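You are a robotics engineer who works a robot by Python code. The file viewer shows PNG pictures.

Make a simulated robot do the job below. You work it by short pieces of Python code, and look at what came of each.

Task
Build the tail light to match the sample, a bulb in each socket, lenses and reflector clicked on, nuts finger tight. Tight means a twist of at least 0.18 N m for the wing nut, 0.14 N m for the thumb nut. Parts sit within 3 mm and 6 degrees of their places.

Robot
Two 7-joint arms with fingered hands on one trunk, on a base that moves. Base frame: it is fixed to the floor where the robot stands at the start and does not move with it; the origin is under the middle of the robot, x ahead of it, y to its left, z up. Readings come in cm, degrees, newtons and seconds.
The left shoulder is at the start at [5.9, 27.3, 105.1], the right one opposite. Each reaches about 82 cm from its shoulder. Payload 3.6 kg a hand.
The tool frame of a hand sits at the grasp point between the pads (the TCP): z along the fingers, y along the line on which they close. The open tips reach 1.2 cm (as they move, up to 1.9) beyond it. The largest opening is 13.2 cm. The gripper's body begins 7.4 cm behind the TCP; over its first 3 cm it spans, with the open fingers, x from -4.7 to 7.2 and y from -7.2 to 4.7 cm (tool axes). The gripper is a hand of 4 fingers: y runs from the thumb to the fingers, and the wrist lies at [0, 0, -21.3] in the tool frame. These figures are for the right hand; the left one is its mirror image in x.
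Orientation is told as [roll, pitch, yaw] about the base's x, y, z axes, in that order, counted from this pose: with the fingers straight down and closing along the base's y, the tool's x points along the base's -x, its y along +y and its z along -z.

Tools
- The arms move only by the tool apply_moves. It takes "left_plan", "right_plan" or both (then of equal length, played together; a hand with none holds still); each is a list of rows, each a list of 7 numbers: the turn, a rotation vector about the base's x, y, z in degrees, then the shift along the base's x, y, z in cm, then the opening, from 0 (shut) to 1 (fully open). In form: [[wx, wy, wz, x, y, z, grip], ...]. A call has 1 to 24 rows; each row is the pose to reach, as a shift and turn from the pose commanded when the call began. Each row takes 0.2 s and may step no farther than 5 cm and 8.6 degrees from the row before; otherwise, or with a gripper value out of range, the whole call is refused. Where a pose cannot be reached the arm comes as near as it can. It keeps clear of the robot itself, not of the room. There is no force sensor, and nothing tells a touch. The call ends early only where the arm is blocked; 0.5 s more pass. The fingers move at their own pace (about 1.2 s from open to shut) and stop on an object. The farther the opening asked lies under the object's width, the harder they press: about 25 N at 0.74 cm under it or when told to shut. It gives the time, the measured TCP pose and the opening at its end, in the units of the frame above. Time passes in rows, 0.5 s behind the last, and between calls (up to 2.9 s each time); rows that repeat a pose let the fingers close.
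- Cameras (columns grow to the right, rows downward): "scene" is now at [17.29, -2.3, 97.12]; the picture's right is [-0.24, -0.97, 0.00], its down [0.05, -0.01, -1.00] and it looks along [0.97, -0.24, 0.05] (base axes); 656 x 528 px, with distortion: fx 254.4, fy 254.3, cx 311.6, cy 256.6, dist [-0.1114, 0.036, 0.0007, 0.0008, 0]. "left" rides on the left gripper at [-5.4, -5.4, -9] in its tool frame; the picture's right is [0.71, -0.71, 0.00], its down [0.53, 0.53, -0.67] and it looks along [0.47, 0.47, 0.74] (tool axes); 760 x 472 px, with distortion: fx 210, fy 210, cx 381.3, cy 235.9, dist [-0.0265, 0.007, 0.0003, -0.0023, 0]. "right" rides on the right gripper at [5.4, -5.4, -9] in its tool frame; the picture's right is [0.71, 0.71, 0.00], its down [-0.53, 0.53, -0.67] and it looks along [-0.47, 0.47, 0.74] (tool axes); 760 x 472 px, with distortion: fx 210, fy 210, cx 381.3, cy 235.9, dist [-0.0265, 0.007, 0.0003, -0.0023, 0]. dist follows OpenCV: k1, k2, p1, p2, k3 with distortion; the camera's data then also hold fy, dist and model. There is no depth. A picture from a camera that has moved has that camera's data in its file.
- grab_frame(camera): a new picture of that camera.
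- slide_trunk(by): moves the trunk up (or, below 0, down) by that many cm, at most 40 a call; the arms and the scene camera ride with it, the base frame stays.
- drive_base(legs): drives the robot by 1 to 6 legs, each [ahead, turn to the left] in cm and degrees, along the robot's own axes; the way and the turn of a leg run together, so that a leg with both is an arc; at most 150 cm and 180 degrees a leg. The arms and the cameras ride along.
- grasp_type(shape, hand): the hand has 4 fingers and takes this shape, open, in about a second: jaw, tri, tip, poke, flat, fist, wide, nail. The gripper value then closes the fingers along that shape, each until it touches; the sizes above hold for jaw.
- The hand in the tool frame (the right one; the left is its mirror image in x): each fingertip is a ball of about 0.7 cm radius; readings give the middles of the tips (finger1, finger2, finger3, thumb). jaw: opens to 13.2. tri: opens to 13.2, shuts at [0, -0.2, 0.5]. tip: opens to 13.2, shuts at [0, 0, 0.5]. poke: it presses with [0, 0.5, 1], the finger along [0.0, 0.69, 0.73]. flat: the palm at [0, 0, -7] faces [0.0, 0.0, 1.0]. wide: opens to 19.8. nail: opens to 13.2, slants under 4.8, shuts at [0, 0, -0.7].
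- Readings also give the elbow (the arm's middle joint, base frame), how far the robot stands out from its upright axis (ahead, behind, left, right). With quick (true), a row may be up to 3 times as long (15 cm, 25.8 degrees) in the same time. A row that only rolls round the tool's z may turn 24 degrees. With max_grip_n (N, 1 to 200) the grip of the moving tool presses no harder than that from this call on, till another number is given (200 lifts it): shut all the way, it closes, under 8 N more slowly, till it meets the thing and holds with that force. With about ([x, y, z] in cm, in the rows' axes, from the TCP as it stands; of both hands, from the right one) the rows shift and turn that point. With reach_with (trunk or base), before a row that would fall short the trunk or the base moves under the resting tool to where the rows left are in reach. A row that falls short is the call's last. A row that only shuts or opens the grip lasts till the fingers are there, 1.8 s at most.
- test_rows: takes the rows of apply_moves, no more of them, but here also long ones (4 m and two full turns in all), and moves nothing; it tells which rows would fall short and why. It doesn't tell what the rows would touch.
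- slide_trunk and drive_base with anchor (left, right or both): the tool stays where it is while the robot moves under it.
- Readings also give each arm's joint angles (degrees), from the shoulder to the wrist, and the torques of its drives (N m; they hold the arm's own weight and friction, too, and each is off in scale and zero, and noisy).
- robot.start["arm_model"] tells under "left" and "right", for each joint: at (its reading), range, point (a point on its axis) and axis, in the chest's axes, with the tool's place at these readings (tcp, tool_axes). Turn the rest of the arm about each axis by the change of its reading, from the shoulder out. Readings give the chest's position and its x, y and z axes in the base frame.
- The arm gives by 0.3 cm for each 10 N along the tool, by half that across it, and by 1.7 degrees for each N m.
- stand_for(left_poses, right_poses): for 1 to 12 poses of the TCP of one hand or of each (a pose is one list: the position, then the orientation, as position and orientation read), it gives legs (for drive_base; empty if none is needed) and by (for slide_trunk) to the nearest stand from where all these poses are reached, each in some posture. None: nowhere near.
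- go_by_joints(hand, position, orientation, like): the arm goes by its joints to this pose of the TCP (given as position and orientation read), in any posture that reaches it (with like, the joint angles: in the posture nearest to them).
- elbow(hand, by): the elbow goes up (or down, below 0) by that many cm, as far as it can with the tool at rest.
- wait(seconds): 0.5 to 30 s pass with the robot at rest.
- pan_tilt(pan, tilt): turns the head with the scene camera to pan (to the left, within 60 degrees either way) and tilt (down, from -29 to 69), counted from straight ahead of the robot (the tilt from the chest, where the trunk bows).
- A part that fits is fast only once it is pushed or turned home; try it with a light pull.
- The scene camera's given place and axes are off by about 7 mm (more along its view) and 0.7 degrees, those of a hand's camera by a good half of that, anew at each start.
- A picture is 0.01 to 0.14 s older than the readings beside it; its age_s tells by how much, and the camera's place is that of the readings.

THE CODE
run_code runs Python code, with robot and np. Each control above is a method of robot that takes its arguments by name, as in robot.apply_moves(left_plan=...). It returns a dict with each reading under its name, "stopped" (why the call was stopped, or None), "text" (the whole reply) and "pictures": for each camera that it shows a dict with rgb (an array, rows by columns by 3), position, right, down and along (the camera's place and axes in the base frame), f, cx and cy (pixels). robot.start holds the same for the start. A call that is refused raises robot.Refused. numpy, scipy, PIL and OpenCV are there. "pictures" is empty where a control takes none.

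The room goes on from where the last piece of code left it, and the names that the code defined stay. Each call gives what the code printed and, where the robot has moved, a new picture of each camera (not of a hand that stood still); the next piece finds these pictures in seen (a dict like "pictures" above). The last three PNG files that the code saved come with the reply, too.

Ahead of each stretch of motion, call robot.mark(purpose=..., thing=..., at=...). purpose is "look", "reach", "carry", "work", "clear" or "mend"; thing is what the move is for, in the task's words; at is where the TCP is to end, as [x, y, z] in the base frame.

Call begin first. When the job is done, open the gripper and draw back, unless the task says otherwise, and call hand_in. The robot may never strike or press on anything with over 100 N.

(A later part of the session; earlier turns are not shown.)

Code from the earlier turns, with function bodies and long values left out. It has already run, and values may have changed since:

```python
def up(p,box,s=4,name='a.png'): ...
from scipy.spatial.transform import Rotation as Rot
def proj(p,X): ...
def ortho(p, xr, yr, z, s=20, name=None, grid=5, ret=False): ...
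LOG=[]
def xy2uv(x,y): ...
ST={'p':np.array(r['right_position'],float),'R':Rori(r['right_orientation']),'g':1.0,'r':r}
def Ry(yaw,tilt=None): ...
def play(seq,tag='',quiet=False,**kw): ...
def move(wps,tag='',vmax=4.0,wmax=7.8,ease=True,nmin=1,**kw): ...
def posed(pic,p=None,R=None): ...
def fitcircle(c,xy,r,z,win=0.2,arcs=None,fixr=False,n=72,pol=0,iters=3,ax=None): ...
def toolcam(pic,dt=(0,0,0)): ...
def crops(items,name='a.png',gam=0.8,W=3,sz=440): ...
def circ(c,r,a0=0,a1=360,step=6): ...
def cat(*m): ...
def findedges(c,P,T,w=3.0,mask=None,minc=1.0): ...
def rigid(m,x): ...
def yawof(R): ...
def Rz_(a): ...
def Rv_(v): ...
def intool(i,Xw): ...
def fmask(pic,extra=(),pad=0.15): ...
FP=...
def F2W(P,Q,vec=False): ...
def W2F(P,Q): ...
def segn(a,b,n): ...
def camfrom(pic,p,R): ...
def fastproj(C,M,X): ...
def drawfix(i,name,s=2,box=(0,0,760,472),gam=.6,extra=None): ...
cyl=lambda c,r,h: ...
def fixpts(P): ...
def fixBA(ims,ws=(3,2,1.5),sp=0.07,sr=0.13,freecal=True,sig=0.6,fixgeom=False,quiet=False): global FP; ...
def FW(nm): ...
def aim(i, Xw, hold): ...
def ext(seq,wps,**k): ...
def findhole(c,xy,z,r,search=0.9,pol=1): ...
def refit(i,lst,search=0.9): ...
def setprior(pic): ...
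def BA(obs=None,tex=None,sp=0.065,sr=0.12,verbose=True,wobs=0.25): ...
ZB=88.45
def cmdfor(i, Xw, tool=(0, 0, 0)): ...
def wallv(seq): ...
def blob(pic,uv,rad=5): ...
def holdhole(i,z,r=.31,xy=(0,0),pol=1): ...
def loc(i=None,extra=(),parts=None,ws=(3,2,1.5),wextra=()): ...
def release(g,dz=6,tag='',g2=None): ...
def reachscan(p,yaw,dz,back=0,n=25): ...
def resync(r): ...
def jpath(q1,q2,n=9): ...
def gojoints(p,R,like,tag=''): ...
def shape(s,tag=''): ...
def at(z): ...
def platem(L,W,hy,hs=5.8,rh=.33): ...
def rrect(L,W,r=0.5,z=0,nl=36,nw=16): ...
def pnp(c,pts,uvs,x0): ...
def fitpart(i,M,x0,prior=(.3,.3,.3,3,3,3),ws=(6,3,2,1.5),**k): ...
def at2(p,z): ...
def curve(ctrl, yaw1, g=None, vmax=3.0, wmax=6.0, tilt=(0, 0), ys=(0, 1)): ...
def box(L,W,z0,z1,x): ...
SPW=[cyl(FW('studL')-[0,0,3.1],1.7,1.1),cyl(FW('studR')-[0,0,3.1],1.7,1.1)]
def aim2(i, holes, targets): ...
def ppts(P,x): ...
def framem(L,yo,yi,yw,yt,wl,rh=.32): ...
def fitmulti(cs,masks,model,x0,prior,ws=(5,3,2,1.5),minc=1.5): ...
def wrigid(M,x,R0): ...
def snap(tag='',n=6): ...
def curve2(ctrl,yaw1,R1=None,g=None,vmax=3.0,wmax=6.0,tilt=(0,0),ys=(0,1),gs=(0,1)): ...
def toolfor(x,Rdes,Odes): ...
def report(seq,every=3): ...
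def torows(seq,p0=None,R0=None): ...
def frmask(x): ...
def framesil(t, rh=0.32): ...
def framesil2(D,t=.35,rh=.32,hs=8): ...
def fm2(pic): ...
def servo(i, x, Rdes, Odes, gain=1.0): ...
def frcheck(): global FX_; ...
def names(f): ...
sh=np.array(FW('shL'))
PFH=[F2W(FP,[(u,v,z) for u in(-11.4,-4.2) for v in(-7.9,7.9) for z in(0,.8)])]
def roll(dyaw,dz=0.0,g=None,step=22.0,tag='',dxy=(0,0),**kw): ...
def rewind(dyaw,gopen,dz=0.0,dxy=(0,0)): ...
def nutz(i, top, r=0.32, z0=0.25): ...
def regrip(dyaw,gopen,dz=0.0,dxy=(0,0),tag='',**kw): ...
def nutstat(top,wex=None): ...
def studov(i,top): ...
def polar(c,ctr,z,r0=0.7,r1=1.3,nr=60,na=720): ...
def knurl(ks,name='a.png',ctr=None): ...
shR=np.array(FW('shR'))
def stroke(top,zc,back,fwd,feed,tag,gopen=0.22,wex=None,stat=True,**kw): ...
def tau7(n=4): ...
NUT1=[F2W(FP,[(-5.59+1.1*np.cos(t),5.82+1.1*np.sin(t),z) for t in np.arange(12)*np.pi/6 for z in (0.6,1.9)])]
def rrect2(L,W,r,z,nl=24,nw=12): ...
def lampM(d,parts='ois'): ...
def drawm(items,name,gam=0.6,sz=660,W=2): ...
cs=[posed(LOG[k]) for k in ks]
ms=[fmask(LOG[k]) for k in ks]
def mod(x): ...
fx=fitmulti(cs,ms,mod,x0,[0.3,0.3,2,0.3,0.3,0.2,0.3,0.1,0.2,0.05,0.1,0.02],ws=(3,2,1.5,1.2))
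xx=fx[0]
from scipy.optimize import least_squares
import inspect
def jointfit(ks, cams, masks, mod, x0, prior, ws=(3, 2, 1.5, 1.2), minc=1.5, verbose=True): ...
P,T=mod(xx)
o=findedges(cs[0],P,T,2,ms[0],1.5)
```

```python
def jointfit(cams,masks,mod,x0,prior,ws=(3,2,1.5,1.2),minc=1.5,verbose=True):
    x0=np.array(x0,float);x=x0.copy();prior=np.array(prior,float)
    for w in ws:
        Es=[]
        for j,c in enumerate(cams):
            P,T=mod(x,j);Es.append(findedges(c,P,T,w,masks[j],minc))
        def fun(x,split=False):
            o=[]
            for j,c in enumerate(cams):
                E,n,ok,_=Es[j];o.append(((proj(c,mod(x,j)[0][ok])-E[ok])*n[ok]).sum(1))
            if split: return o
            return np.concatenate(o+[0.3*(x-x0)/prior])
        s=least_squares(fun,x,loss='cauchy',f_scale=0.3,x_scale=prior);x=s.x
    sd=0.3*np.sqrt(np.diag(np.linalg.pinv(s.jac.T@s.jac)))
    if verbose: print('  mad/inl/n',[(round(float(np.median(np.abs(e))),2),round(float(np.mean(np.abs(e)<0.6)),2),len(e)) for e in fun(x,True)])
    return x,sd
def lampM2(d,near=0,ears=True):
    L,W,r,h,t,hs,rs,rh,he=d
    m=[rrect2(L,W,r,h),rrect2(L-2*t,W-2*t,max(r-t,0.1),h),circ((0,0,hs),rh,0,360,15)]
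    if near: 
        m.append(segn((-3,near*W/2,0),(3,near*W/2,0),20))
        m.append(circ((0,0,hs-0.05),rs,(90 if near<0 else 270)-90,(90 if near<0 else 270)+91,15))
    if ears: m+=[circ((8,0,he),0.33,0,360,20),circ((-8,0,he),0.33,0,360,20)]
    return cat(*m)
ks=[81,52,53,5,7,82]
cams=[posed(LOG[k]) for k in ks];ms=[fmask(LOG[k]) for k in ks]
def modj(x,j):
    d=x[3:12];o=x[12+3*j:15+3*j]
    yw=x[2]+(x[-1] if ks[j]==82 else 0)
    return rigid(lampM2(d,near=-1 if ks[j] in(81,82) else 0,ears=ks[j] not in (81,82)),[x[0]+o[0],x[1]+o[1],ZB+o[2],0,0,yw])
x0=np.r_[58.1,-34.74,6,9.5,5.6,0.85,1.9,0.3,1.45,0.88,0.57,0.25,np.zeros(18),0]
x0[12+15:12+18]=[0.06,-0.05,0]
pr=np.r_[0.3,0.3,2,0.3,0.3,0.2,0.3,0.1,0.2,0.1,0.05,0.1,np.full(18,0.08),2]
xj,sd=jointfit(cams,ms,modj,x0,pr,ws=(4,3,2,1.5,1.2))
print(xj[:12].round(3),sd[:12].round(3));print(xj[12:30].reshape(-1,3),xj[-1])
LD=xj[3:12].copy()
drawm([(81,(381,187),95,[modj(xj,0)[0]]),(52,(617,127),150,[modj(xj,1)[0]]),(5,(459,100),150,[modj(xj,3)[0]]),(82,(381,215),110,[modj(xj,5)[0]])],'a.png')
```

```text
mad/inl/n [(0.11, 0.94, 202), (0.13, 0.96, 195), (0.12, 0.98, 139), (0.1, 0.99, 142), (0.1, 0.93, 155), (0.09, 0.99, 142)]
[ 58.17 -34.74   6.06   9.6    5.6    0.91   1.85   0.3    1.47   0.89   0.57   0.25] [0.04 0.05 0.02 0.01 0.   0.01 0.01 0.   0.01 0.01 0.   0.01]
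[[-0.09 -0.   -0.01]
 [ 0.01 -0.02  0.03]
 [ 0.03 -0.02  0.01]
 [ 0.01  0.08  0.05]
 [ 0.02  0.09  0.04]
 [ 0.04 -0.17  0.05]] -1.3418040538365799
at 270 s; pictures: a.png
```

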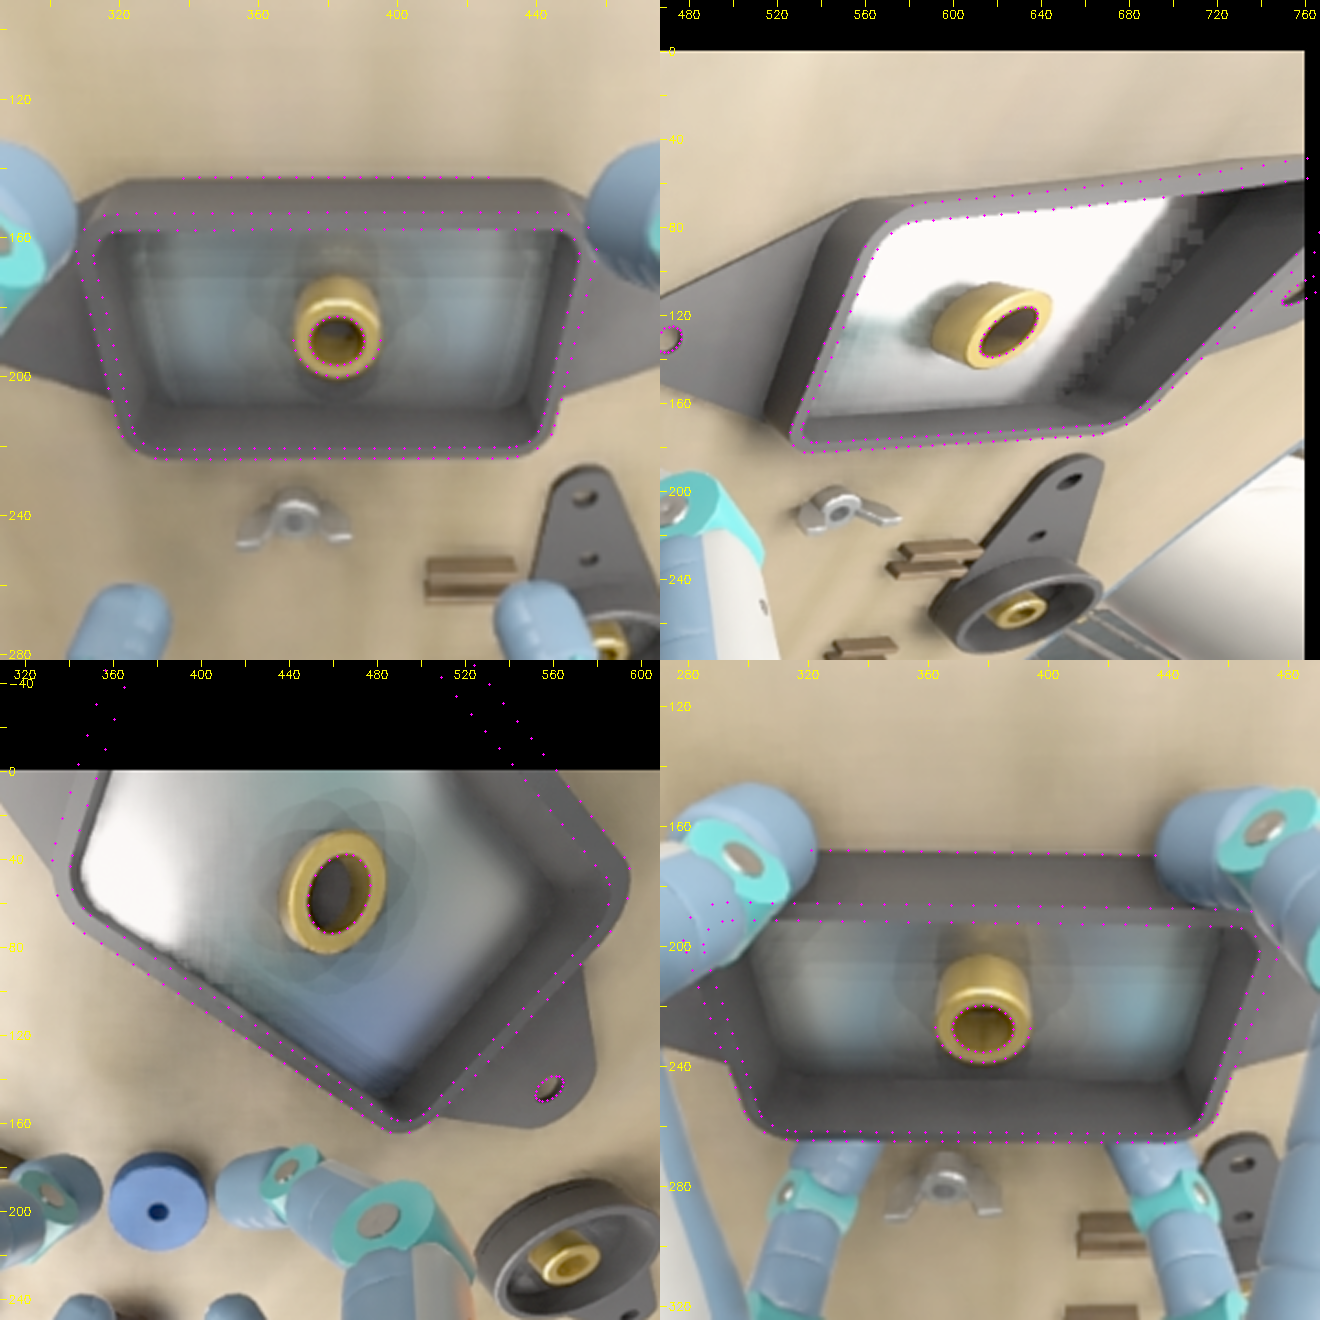

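```python
def fitobj(i,M,R0,t0,prior=(0.3,0.3,0.3,3,3,3),ws=(5,3,2,1.5,1.2),extra=(),minc=1.5):
    c=toolcam(LOG[i])
    def md(x,j): 
        R=Rv_(x[3:6])@R0;return (M[0]@R.T+x[:3],M[1]@R.T)
    x,sd=jointfit([c],[fmask(LOG[i],extra)],md,np.r_[t0,0,0,0],prior,ws=ws,minc=minc)
    print('  obj t',x[:3].round(3),'rot',x[3:].round(2),'sd',sd.round(3))
    return Rv_(x[3:6])@R0,x[:3].copy()
def objworld(i,Ro,to):
    return LOG[i]['eR']@Ro,LOG[i]['ep']+LOG[i]['eR']@to
def objcmd(i,Ro,to,Rdes,Odes,gain=1.0,level=True):
    # commanded pose that brings the held object to (Rdes,Odes), from picture i
    Re=Rdes@Ro.T
    if not level:
        dR=Rz_((yawof(Re)-yawof(LOG[i]['eR'])+180)%360-180);Re=dR@LOG[i]['eR']
    pe=Odes-Re@to
    rv=Rot.from_matrix(Re@LOG[i]['eR'].T).as_rotvec(degrees=True);dp=pe-LOG[i]['ep']
    print('  objcmd dp',dp.round(3),'dR',rv.round(2))
    return LOG[i]['cp0']+np.array([gain,gain,1])*dp,Rv_(gain*rv)@LOG[i]['cR0']
print(Rv_([0,0,90]).round(2))
LM=lampM2(LD,near=-1,ears=False)
i=82
Ro=LOG[i]['eR'].T@Rz_(4.72);to=intool(i,[58.21,-34.91,ZB+0.05])
Ro,to=fitobj(i,LM,Ro,to)
Rw,Ow=objworld(i,Ro,to);print(Rot.from_matrix(Rw).as_rotvec(degrees=True),Ow)
p0=ST['p'].copy();R0=ST['R'].copy()
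ctr=F2W(FP,[(0,0,3.12+1.0)])[0];Rdes=Rz_(6.22-90)
Re=Rdes@Ro.T;p1=ctr-Re@to;print(p1,yawof(Re))
sv=dict(ST)
pre=[(p0+[0,0,0.5],R0,0.0),(p0+[0,0,1.7],R0,0.0)]
ST.update(p=pre[-1][0].copy())
s2=curve2([p0+np.array([1,1,9]),np.array([64,-15,100]),np.array([72,4,100]),p1+np.array([0,0,3]),p1],yawof(Re)-51,R1=Ry(yawof(Re)),g=0.0,vmax=3.3,wmax=6,ys=(0.1,0.8))
ST.update(sv);seq=pre+s2;report(seq,3)
print([round(max(xy2uv(*(s[0]+s[1]@(Ro@np.array([sx*9.2,0,0])+to))[:2])[1] for sx in(-1,1)),1) for s in seq])
```

```text
[[ 0. -1.  0.]
 [ 1.  0.  0.]
 [ 0.  0.  1.]]
  mad/inl/n [(0.08, 0.99, 142)]
  obj t [-0.03 -0.2   1.74] rot [-0.2  -0.07 -0.04] sd [0.01 0.01 0.01 0.11 0.12 0.11]
[0.19 0.1  4.76] [ 58.21 -34.9   88.49]
[80.35  8.63 95.56] -37.74052598353722
rows 21 test True maxstep [ 4.  6.  5.  9. 22.  5. 13.] wall [36.3 48.3] ikerr 0.01
[[  -7.   82. -120.  115.  -52.  -48.   81.    0.   72.  -20.  133.]
 [  -3.   93. -121.  124.  -53.  -45.   80.    0.   73.  -18.  138.]
 [   6.  105. -117.  131.  -41.  -31.   88.    0.   72.  -17.  145.]
 [  18.  113. -108.  131.    1.  -18.   71.    0.   71.  -16.  149.]
 [  22.  112.  -94.  122.   62.  -19.   34.    0.   71.  -15.  148.]
 [  29.  106.  -89.  107.   92.  -28.   25.    0.   72.  -13.  145.]
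 [  32.   98.  -86.   91.  105.  -36.   29.    0.   72.  -11.  142.]
 [  32.   90.  -85.   77.  111.  -39.   20.    0.   72.   -9.  139.]]
[np.float64(24.9), np.float64(24.9), np.float64(25.3), np.float64(26.2), np.float64(27.0), np.float64(27.9), np.float64(28.9), np.float64(29.9), np.float64(30.9), np.float64(31.9), np.float64(32.9), np.float64(33.9), np.float64(34.9), np.float64(35.9), np.float64(36.8), np.float64(37.6), np.float64(38.3), np.float64(38.9), np.float64(39.3), np.float64(41.5), np.float64(42.2)]
at 270 s; pictures: scene
```

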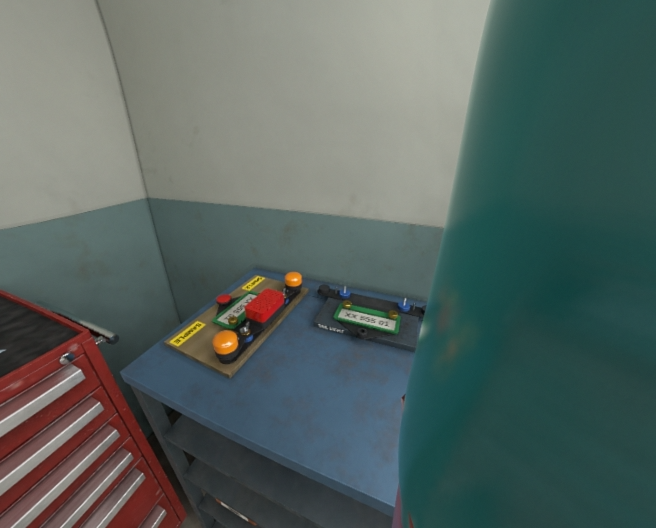

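```python
robot.mark(purpose='carry',thing='lamp housing',at=[80.35,8.63,92.5])
r=play(seq,'lamp_over')
i=len(LOG)-1
Ro,to=fitobj(i,LM,Ro,to)
def lamphull(Ro,to):
    a=np.array([(u,v,z) for u in(-4.9,4.9) for v in(-2.9,2.9) for z in(0,1.9)])
    b=np.array([(u,v,z) for u,v in((-9.3,-0.9),(-9.3,0.9),(9.3,-0.9),(9.3,0.9),(-4.5,-2.9),(-4.5,2.9),(4.5,-2.9),(4.5,2.9)) for z in(0,0.3)])
    return [a@Ro.T+to,b@Ro.T+to]
NUT2=[F2W(FP,[(-5.59+1.1*np.cos(t),-5.82+1.1*np.sin(t),z) for t in np.arange(12)*np.pi/6 for z in (0.6,1.9)])]
WEX=SPW+PFH+NUT1+NUT2
loc(i,extra=lamphull(Ro,to),wextra=WEX)
Rw,Ow=objworld(i,Ro,to);print(Rot.from_matrix(Rw@Rdes.T).as_rotvec(degrees=True),W2F(FP,Ow[None]))
print(W2F(FP,np.array([[8,0,0],[-8,0,0]])@Rw.T+Ow))
drawfix(i,'a.png',s=2)
```

```text
t 275.1 stop None pos [80.29, 8.53, 95.89] ori [0.1, 0.1, -37.6] open 7.75 jaw
   q [29.8, 91.2, -81.8, 78.6, 109.8, -39.2, 21.4] tau [4.86, 13.38, 3.15, -0.96, -0.05, 0.01, 0.03] elb [72.58, -8.79, 138.98] chest [13.1, -16.29, 139.11]
   err [-0.06 -0.1   0.33] [0.14 0.02 0.14] pic 83
  mad/inl/n [(0.11, 0.99, 129)]
  obj t [-0.06 -0.25  1.76] rot [0.1  0.17 0.03] sd [0.01 0.01 0.01 0.13 0.12 0.13]
 pic 83 lamp_over [-0.01 -0.04 -0.07 -0.02 -0.06 -0.02] sd [0.02 0.02 0.01] 83 mad 0.23
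[0.02 0.19 0.02] [[-0.05 -0.08  4.1 ]]
[[-0.04 -8.08  4.09]
 [-0.05  7.92  4.1 ]]
at 275 s; pictures: scene, right, a.png
```

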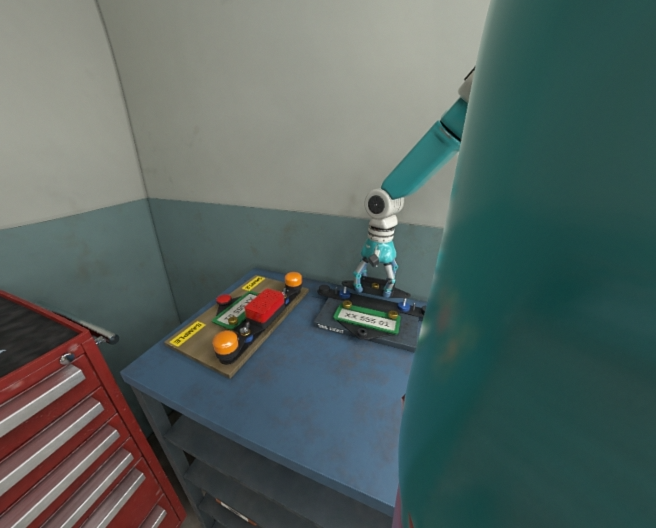

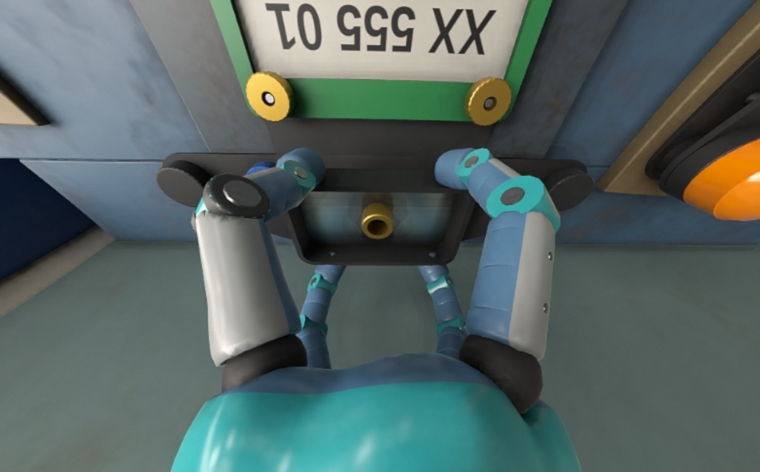

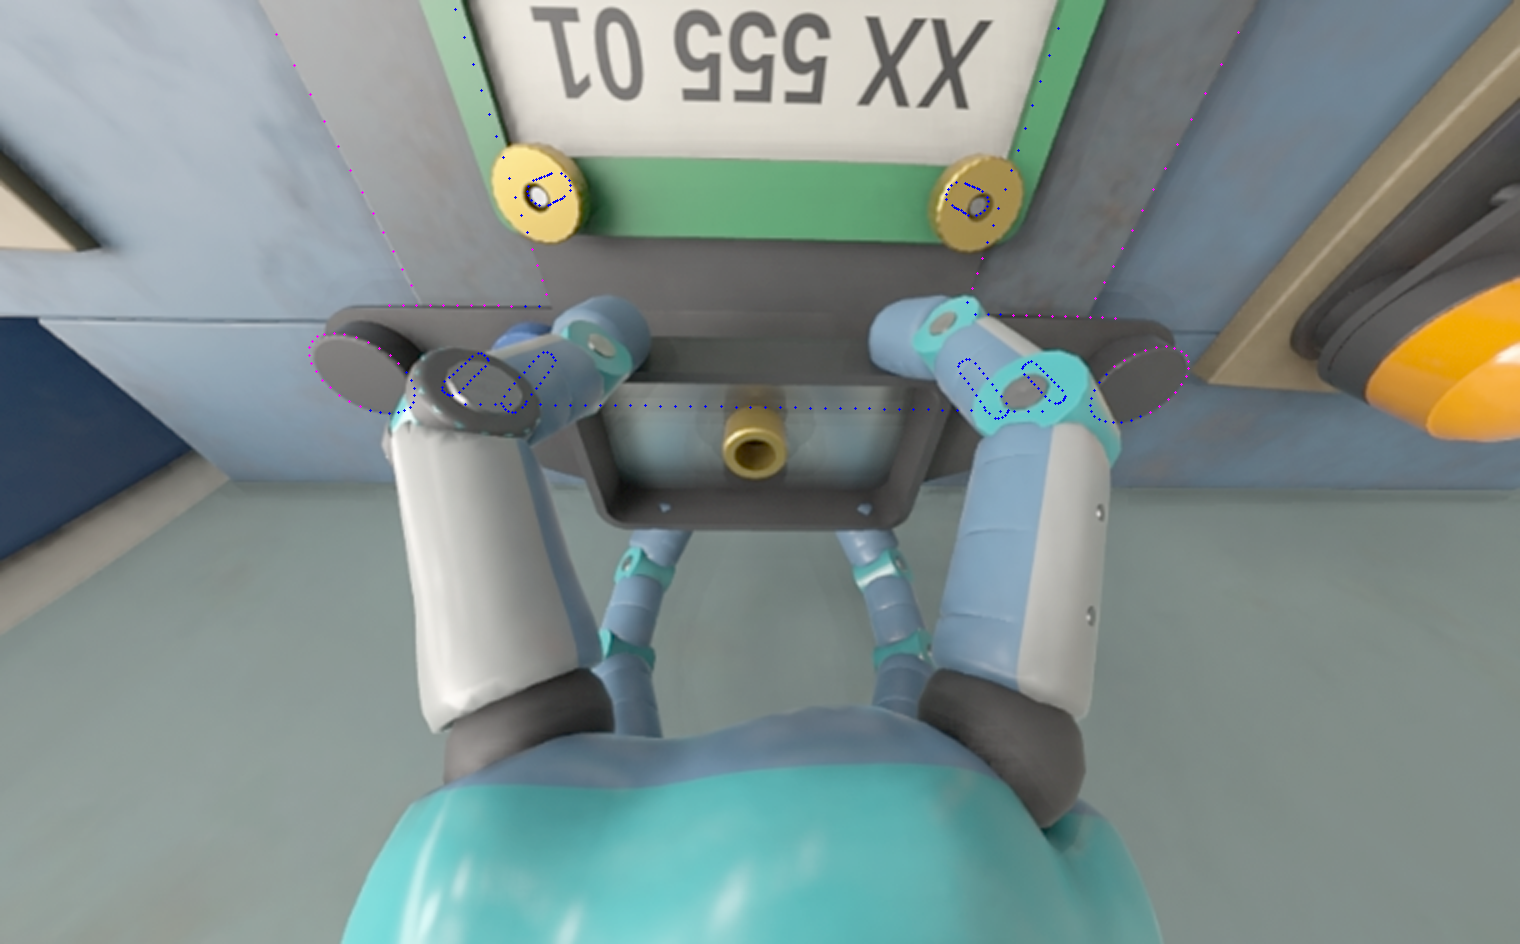

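```python
def lampstat():
    global Ro,to
    i=len(LOG)-1
    Ro,to=fitobj(i,LM,Ro,to)
    loc(i,extra=lamphull(Ro,to),wextra=WEX)
    Rw,Ow=objworld(i,Ro,to);print('  rot err',Rot.from_matrix(Rw@Rdes.T).as_rotvec(degrees=True),'holes',W2F(FP,np.array([[8,0,0],[-8,0,0]])@Rw.T+Ow).ravel(),'ep-cmd',LOG[i]['ep']-LOG[i]['cp0'])
    return i
p,R=objcmd(83,Ro,to,Rdes,F2W(FP,[(0,0,3.12+0.3)])[0],gain=0.9,level=False)
r=move([(p,R,0.0)],'lamp_near',vmax=0.5)
i=lampstat()
```

```text
objcmd dp [ 0.04  0.09 -0.68] dR [ 0.    0.   -0.02]
t 276.0 stop None pos [80.39, 8.68, 95.09] ori [0.2, 0.0, -37.6] open 7.75 jaw
   q [29.5, 90.2, -81.7, 77.3, 109.9, -38.9, 21.0] tau [5.11, 12.84, 3.25, -1.18, -0.01, -0.08, 0.01] elb [72.34, -8.75, 138.31] chest [13.25, -16.28, 139.02]
   err [ 0.01 -0.03  0.21] [ 0.16 -0.12  0.16] pic 84
  mad/inl/n [(0.12, 0.95, 129)]
  obj t [-0.06 -0.25  1.76] rot [ 0.07 -0.04  0.04] sd [0.01 0.01 0.01 0.14 0.12 0.13]
 pic 84 lamp_near [ 0.08 -0.04  0.07 -0.02 -0.03 -0.06] sd [0.01 0.02 0.01] 90 mad 0.19
  rot err [-0.05  0.16 -0.08] holes [ 0.12 -8.01  3.49  0.14  7.99  3.48] ep-cmd [ 0.09 -0.01  0.06]
at 276 s; pictures: scene, right
```

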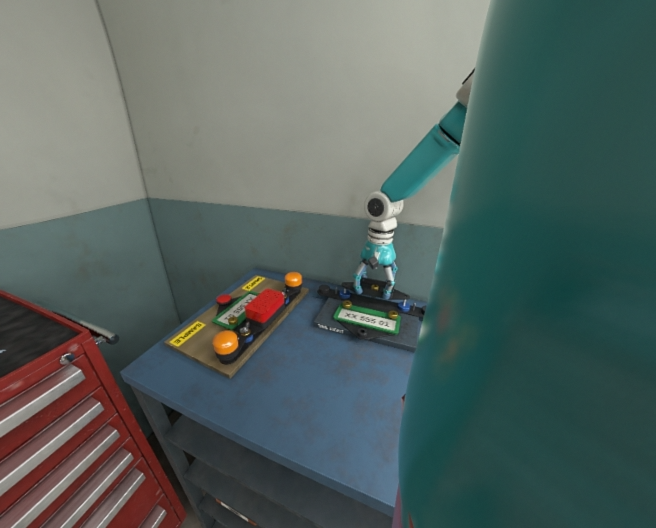

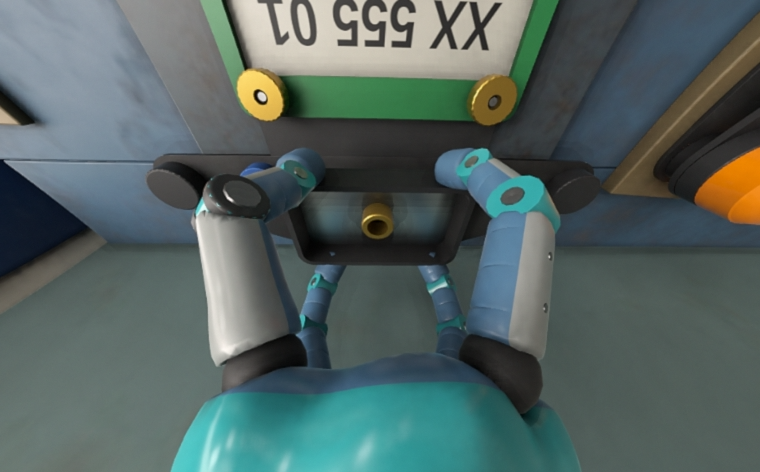

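```python
for k in (83,84):
    c=posed(LOG[k])
    for s_ in (sh,shR):
        f=fitcircle(c,s_[:2],0.32,89.69+1.82,win=0.12,pol=1);g=fitcircle(c,s_[:2],1.05,89.69+1.8,win=0.15)
        print(k,W2F(FP,np.array(f['c'])[None]).round(3),round(f['r'],3),W2F(FP,np.array(g['c'])[None]).round(3),round(g['r'],3))
for k in (72,73,74):
    c=posed(LOG[k]);s_=sh
    f=fitcircle(c,s_[:2],0.32,89.69+1.82,win=0.12,pol=1);print(k,W2F(FP,np.array(f['c'])[None]).round(3),round(f['r'],3))
crops([(LOG[k],proj(posed(LOG[k]),s_).ravel(),14,[studov(k,s_)]) for k in (83,84) for s_ in (sh,shR)],'b.png',gam=1.0,W=4,sz=330)
drawfix(84,'a.png',s=3,box=(130,100,630,260))
```

```text
83 [[-5.55  5.81  1.82]] 0.335 [[-5.54  5.83  1.8 ]] 1.051
83 [[-5.55 -5.8   1.82]] 0.331 [[-5.54 -5.82  1.8 ]] 1.052
84 [[-5.54  5.82  1.82]] 0.332 [[-5.53  5.84  1.8 ]] 1.048
84 [[-5.55 -5.79  1.82]] 0.331 [[-5.54 -5.81  1.8 ]] 1.052
72 [[-5.62  5.86  1.82]] 0.33
73 [[-5.63  5.86  1.82]] 0.334
74 [[-5.61  5.83  1.82]] 0.337
at 276 s; pictures: b.png, a.png
```

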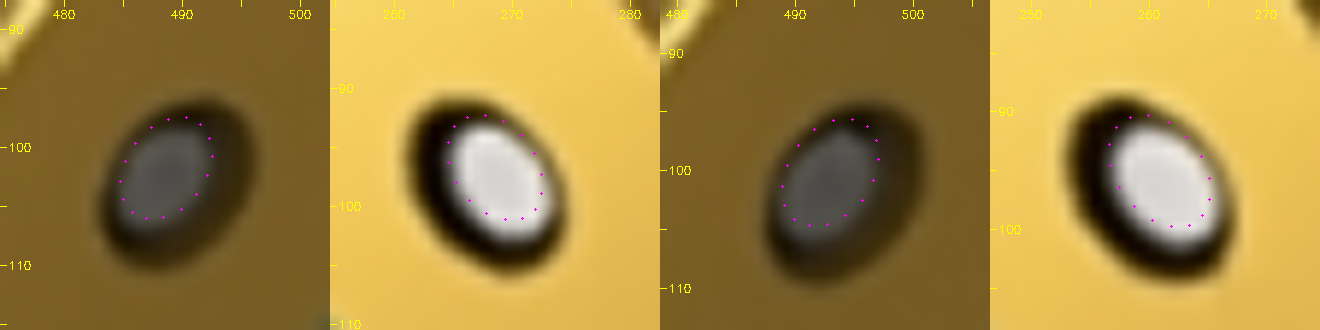

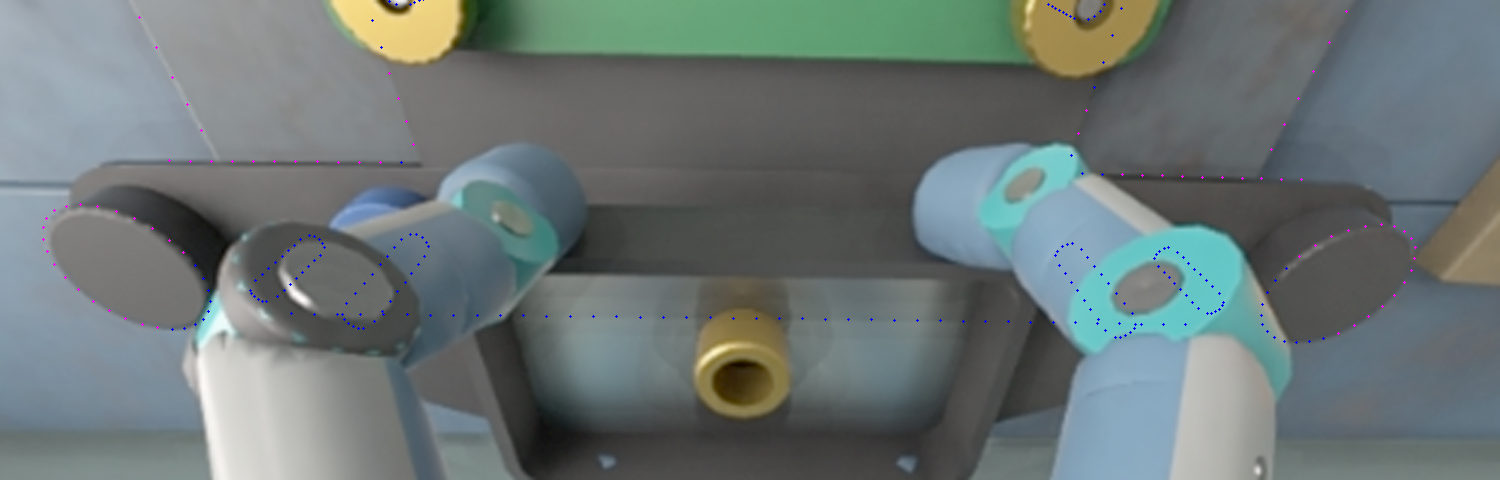

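```python
p=ST['p']+F2W(FP,[(-0.09,0.0,0)],vec=True)[0];R=Rz_(0.05)@ST['R']
seq=[(p+[0,0,dz],R,0.0) for dz in (-0.1,-0.3,-0.55,-0.8,-1.1)]
r=play(seq,'lamp_in')
i=lampstat()
up(LOG[i],(130,100,630,300),3,'a.png')
```

```text
t 277.5 stop None pos [80.19, 8.6, 94.15] ori [0.2, 0.0, -37.6] open 7.75 jaw
   q [28.8, 88.6, -81.8, 76.1, 109.7, -38.2, 20.9] tau [4.89, 12.99, 2.94, -0.86, 0.04, -0.18, -0.03] elb [72.01, -8.66, 137.4] chest [13.25, -16.28, 139.02]
   err [-0.1  -0.1   0.37] [ 0.16 -0.12  0.11] pic 85
  mad/inl/n [(0.1, 0.99, 138)]
  obj t [-0.06 -0.25  1.75] rot [-0.14  0.07 -0.02] sd [0.01 0.01 0.01 0.12 0.11 0.12]
 pic 85 lamp_in [ 0.06 -0.03 -0.01  0.03 -0.   -0.07] sd [0.01 0.02 0.01] 89 mad 0.26
  rot err [ 0.15  0.16 -0.03] holes [-0.02 -8.06  2.38 -0.01  7.94  2.43] ep-cmd [ 0.05 -0.07  0.07]
at 277 s; pictures: scene, right, a.png
```

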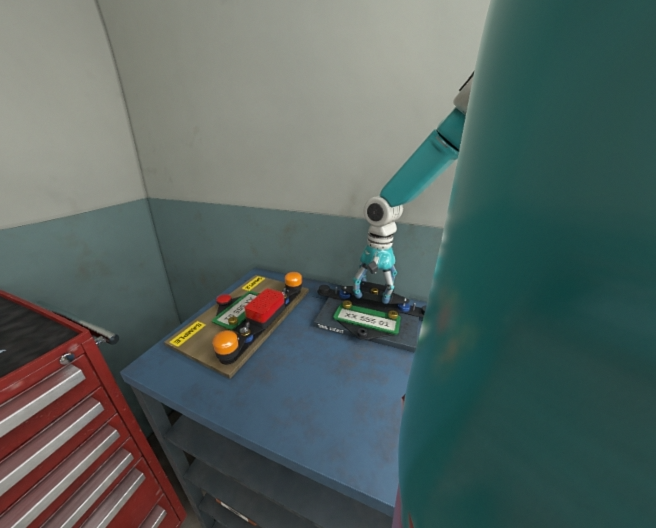

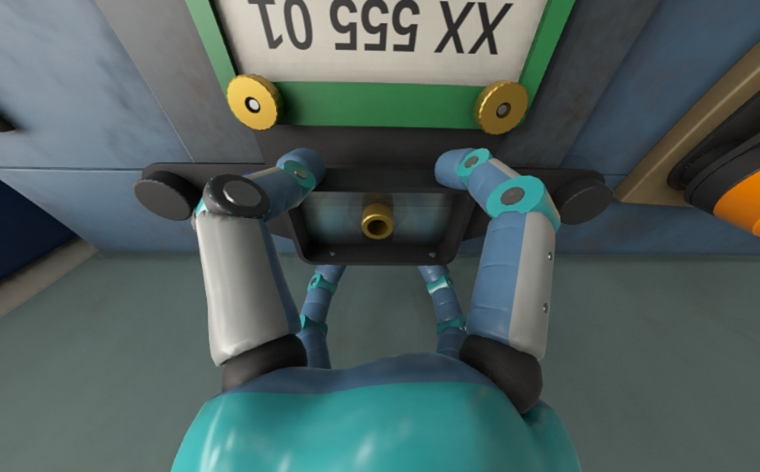

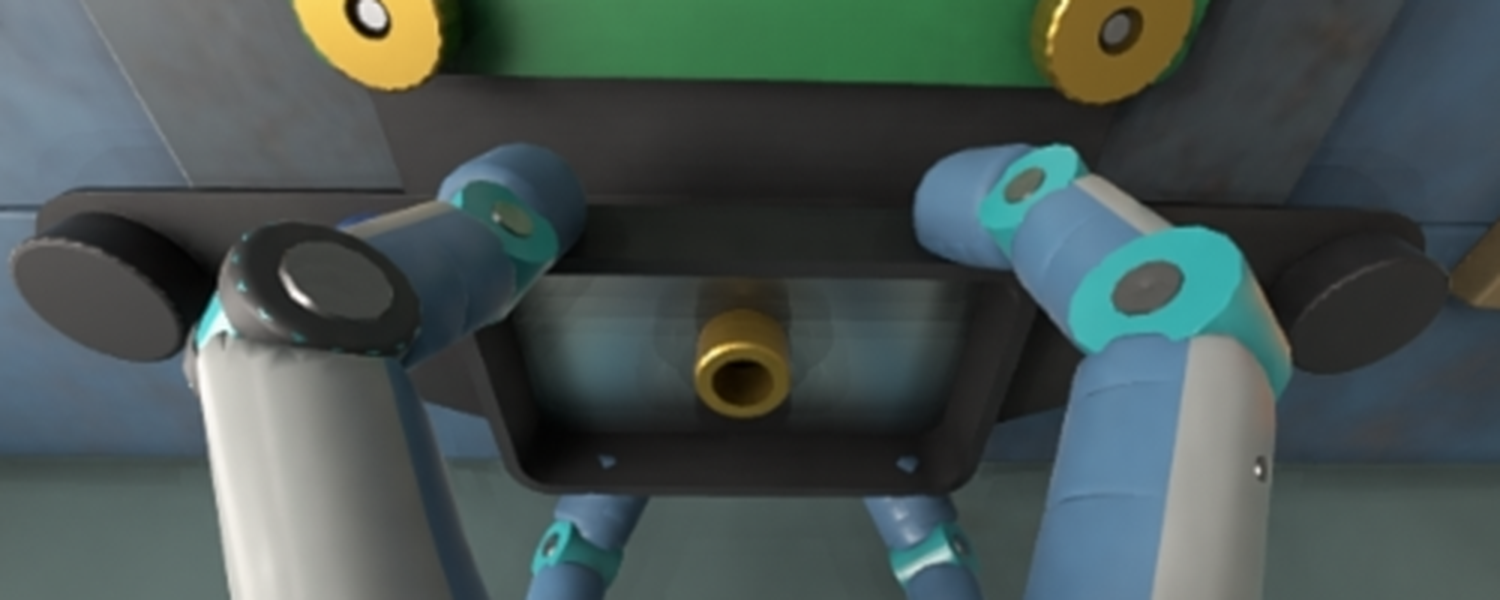

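```python
def indM(d,base=None,holes=True,edges=True):
    R_,h,t,hs,rs,rh,he,re,e1,e2,rp,w0=d
    m=[circ((0,0,h),R_,0,360,7.5),circ((0,0,h),R_-t,0,360,7.5),circ((0,0,hs),rh,0,360,20)]
    if holes: m+=[circ((e1,0,he),0.33,0,360,20),circ((e2,0,he),rp,0,360,20)]
    if edges:
        m.append(circ((e1,0,he),re,-72,73,12))
        # straight arm edges: tangent to the end circle, at half-angle w0
        a=np.radians(w0)
        for s in (1,-1):
            q=np.array([e1+re*np.sin(a),s*re*np.cos(a),he]);dv=np.array([-np.cos(a),s*np.sin(a),0])
            m.append(segn(q,q+3.6*dv,12))
    if base is not None: m.append(circ((0,0,0),R_,base-50,base+50,7.5))
    return cat(*m)
di=[2.35,1.5,0.3,1.3,0.75,0.45,0.25,1.1,6.0,3.5,0.28,14]
xb=[71.6,-36.4,ZB,0,0,-2]
P=rigid(indM(di),xb)[0]
def ctrof(k,X): return proj(posed(LOG[k]),np.array(X)).ravel()
drawm([(k,ctrof(k,[73.5,-36.5,89]),h,[P]) for k,h in ((52,110),(53,140),(81,95),(5,70))],'a.png')
```

```text
at 277 s; pictures: a.png
```

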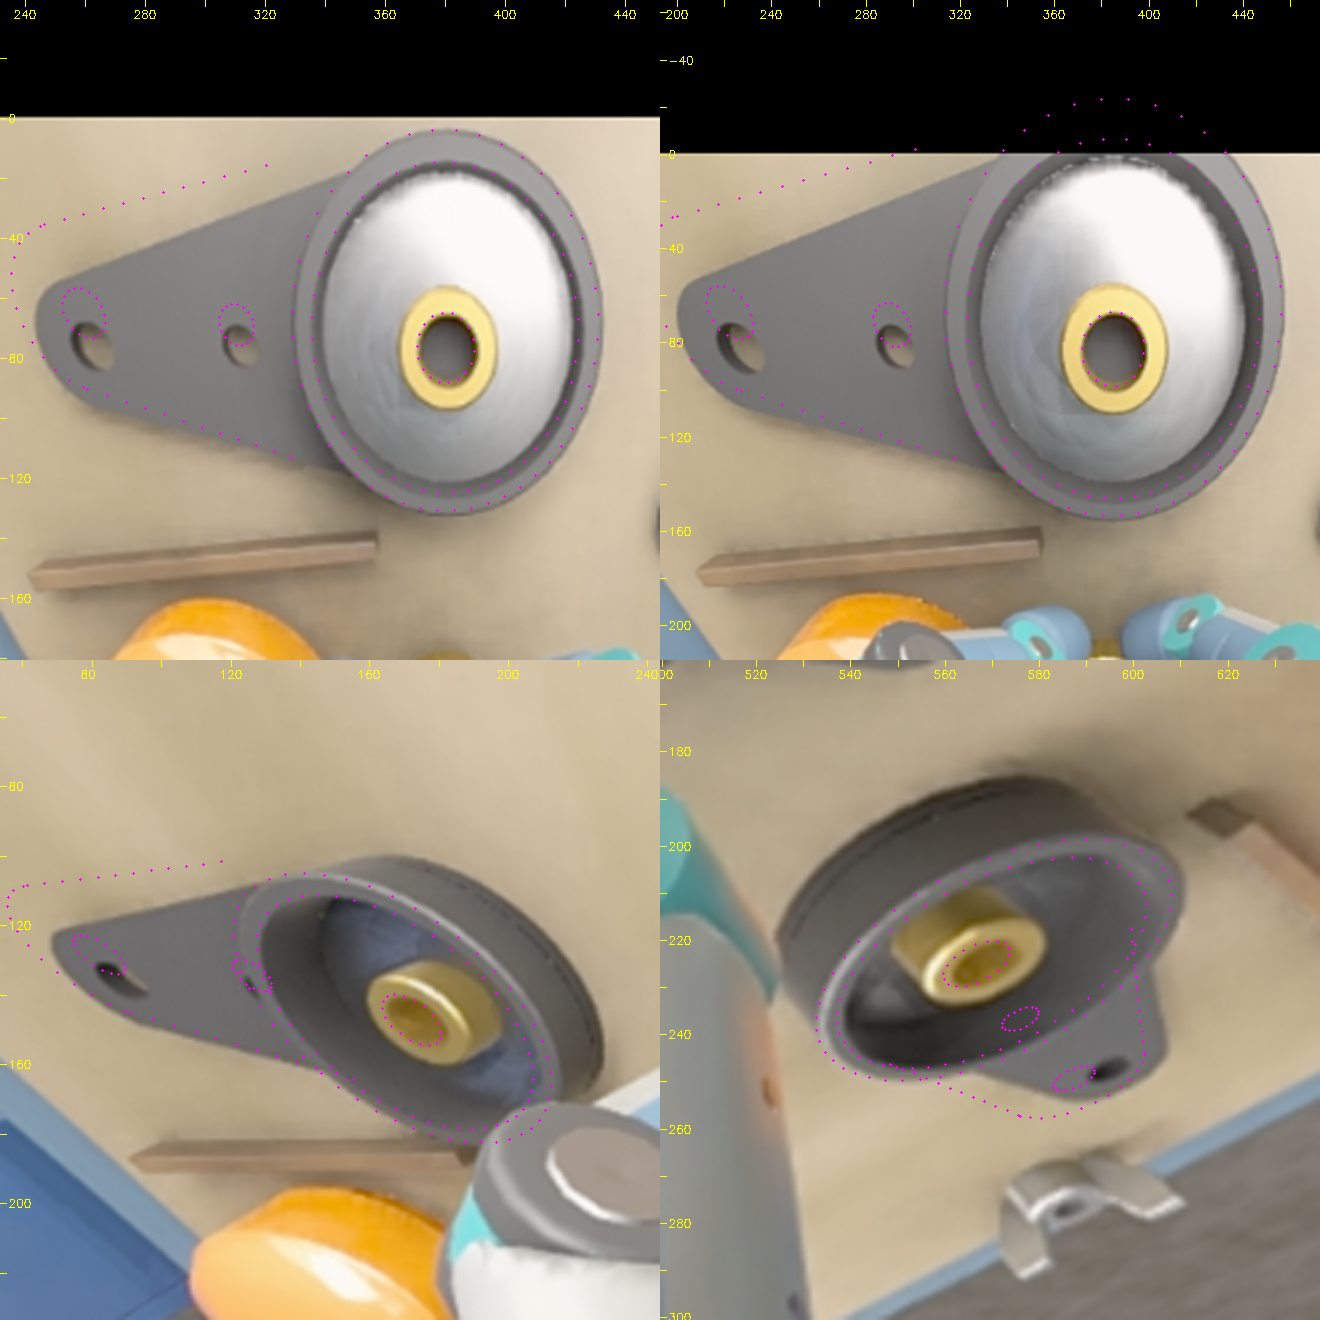

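```python
ks=[52,53,81,82,5,7]
cams=[posed(LOG[k]) for k in ks];ms=[fmask(LOG[k]) for k in ks]
def modi(x,j):
    d=x[3:15];o=x[15+3*j:18+3*j];k=ks[j]
    cp=cams[j]['position'];az=np.degrees(np.arctan2(cp[1]-x[1],cp[0]-x[0]))-x[2]
    if k in (52,53): m=indM(d)
    else:
        m=indM(d,base=az,holes=False,edges=False)
        m=cat(m,circ((d[8],0,d[6]),0.33,0,360,20),circ((d[8],0,d[6]),d[7],-72,73,12))
    return rigid(m,[x[0]+o[0],x[1]+o[1],ZB+o[2],0,0,x[2]])
x0=np.r_[71.6,-36.38,1.8,2.4,1.5,0.3,1.3,0.75,0.45,0.25,0.9,5.9,3.45,0.28,14,np.zeros(18)]
pr=np.r_[0.3,0.3,3,0.2,0.3,0.1,0.3,0.1,0.1,0.1,0.2,0.2,0.2,0.05,3,np.full(18,0.08)]
xi,sd=jointfit(cams,ms,modi,x0,pr,ws=(6,4,3,2,1.5,1.2))
print(xi[:15].round(3),sd[:15].round(3));print(xi[15:].reshape(-1,3))
ID=xi[3:15].copy()
drawm([(k,ctrof(k,[73.5,-36.5,89]),h,[modi(xi,ks.index(k))[0]]) for k,h in ((52,110),(53,140),(81,95),(5,70))],'a.png')
c=posed(LOG[52])
ortho(c,(66,84),(-44,-26),88.9,s=50,name='b.png',grid=1)
```

```text
mad/inl/n [(0.14, 0.91, 183), (0.11, 0.95, 168), (0.16, 0.81, 130), (0.17, 0.79, 122), (0.15, 0.87, 122), (0.15, 0.8, 127)]
[ 71.55 -36.35   1.9    2.36   1.61   0.29   1.41   0.75   0.47   0.44   0.89   5.93   3.46   0.29  14.48] [0.05 0.04 0.03 0.01 0.01 0.   0.01 0.1  0.   0.01 0.   0.02 0.01 0.   0.07]
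[[ 0.01 -0.02  0.1 ]
 [ 0.04 -0.02  0.04]
 [-0.13 -0.06 -0.  ]
 [-0.    0.   -0.04]
 [-0.    0.06  0.03]
 [-0.    0.05  0.04]]
at 277 s; pictures: a.png, b.png
```

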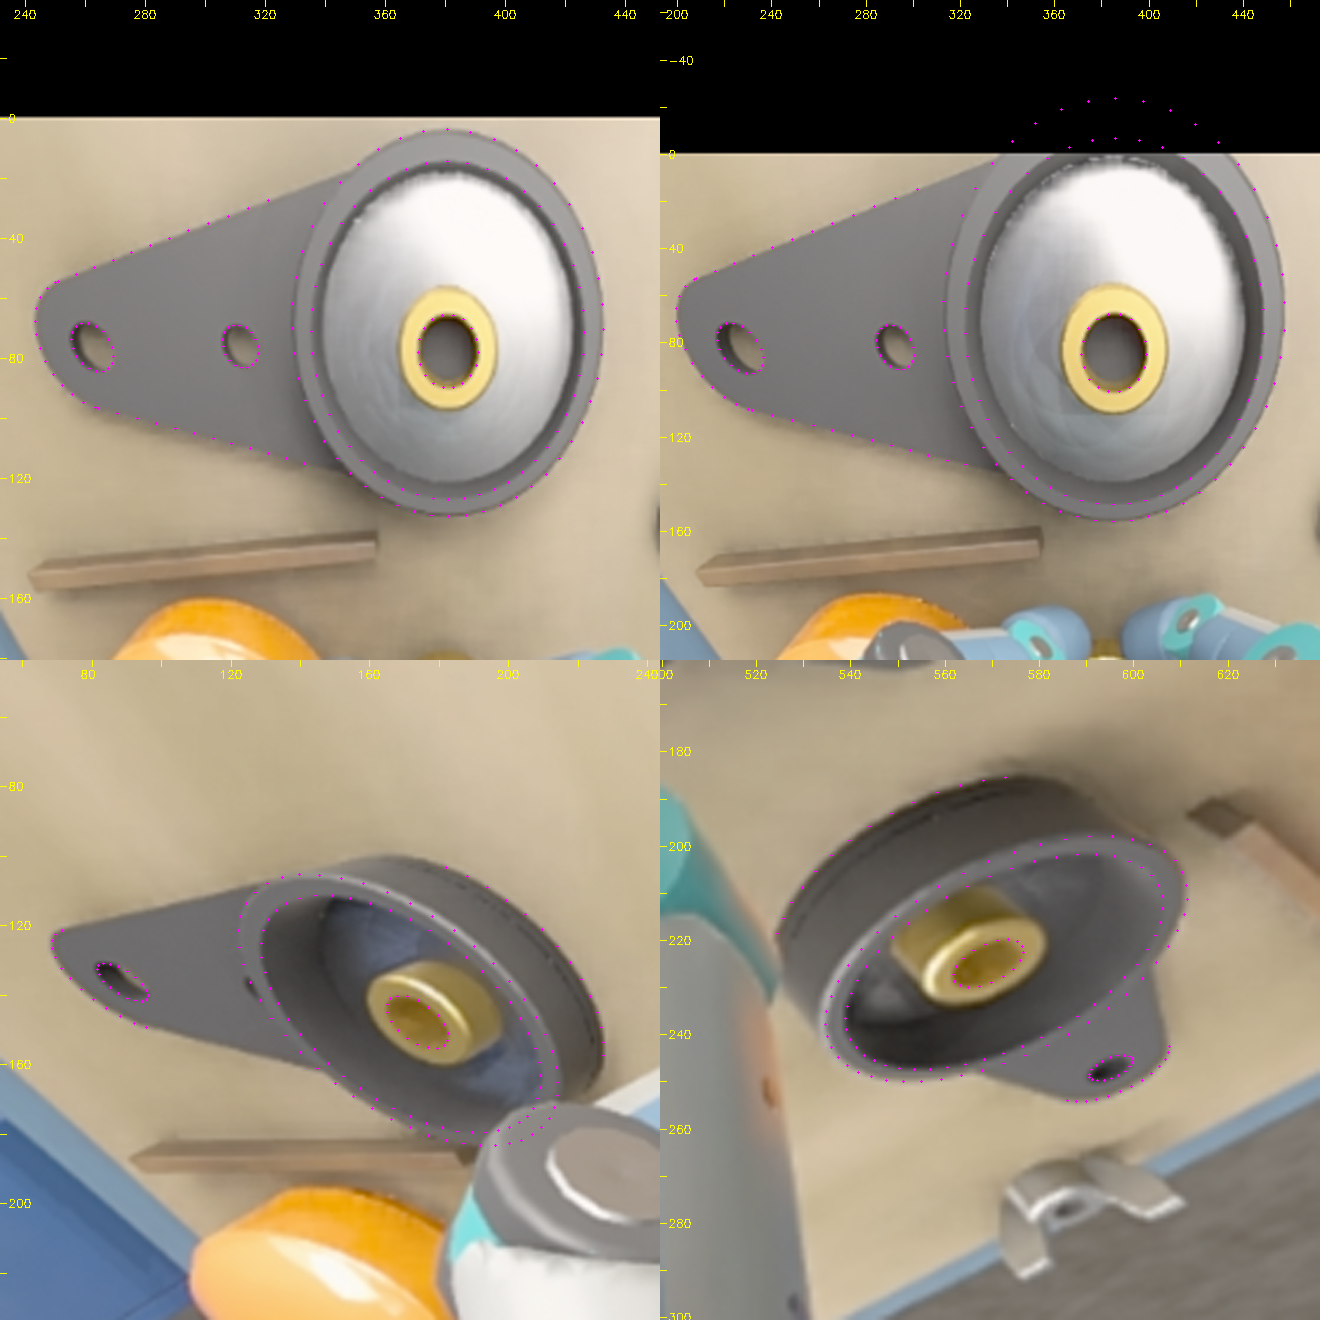

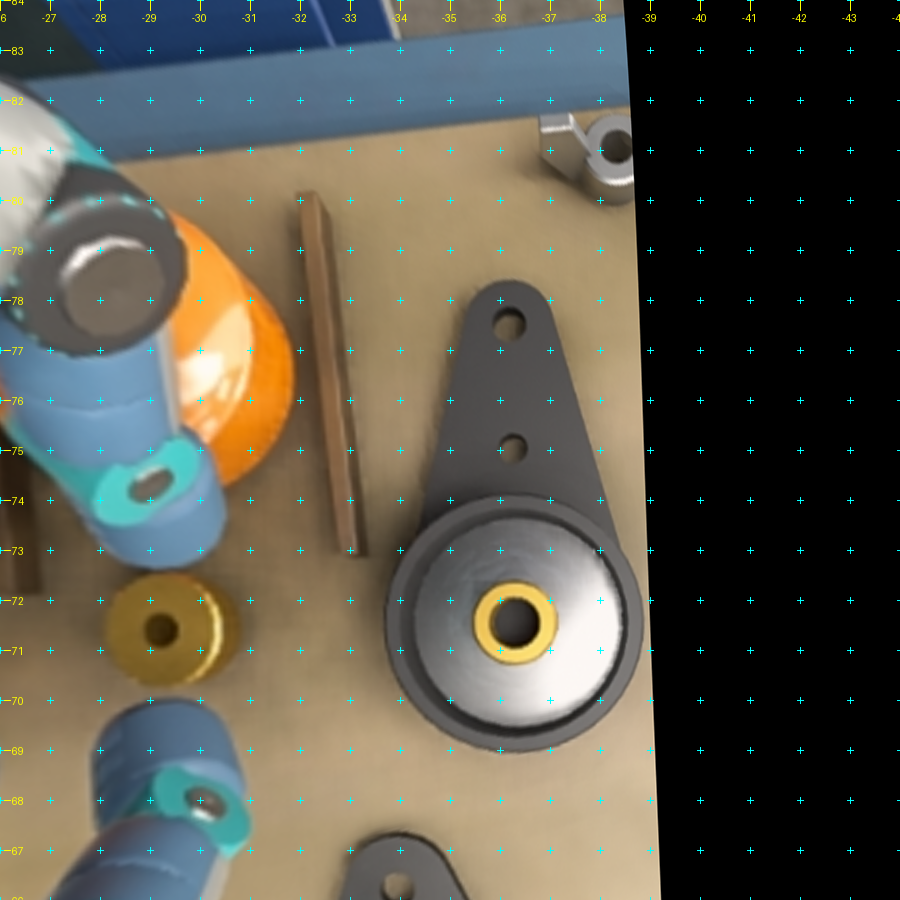

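```python
pr2=pr.copy();x02=xi.copy();x02[11]=6.0;x02[12]=3.5;pr2[11]=pr2[12]=0.001;x02[15:]=0
xi2,sd=jointfit(cams,ms,modi,x02,pr2,ws=(2,1.5,1.2));print(xi2[:15].round(3),xi2[15:].reshape(-1,3)[:,2]);ID=xi2[3:15].copy()
p=ST['p']+F2W(FP,[(0.02,0.03,0)],vec=True)[0];R=ST['R']
seq=[(p+[0,0,dz],R,0.0) for dz in (-0.45,-0.9,-1.25,-1.45)]
r=play(seq,'lamp_seat')
i=lampstat()
```

```text
mad/inl/n [(0.16, 0.9, 184), (0.12, 0.92, 169), (0.15, 0.81, 130), (0.17, 0.8, 122), (0.14, 0.86, 123), (0.15, 0.79, 127)]
[ 71.61 -36.33   1.92   2.38   1.62   0.29   1.42   0.75   0.47   0.42   0.89   6.     3.5    0.29  14.49] [-0.03 -0.05 -0.12 -0.12 -0.05 -0.08]
t 278.8 stop None pos [80.21, 8.6, 92.78] ori [0.2, 0.0, -37.6] open 7.75 jaw
   q [28.1, 86.4, -81.6, 73.5, 110.0, -37.6, 20.0] tau [5.72, 11.76, 2.86, -0.36, 0.14, -0.09, -0.02] elb [72.08, -8.28, 136.28] chest [13.24, -16.3, 139.02]
   err [-0.1  -0.13  0.45] [ 0.16 -0.12  0.11] pic 86
  mad/inl/n [(0.1, 0.98, 135)]
  obj t [-0.07 -0.24  1.74] rot [-0.12 -0.16 -0.04] sd [0.01 0.01 0.01 0.12 0.12 0.14]
 pic 86 lamp_seat [ 0.08 -0.05  0.09 -0.   -0.05 -0.07] sd [0.01 0.02 0.01] 96 mad 0.24
  rot err [ 0.12 -0.09  0.  ] holes [ 0.03 -8.06  1.1   0.03  7.94  1.13] ep-cmd [ 0.07 -0.09  0.23]
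at 279 s; pictures: scene, right
```

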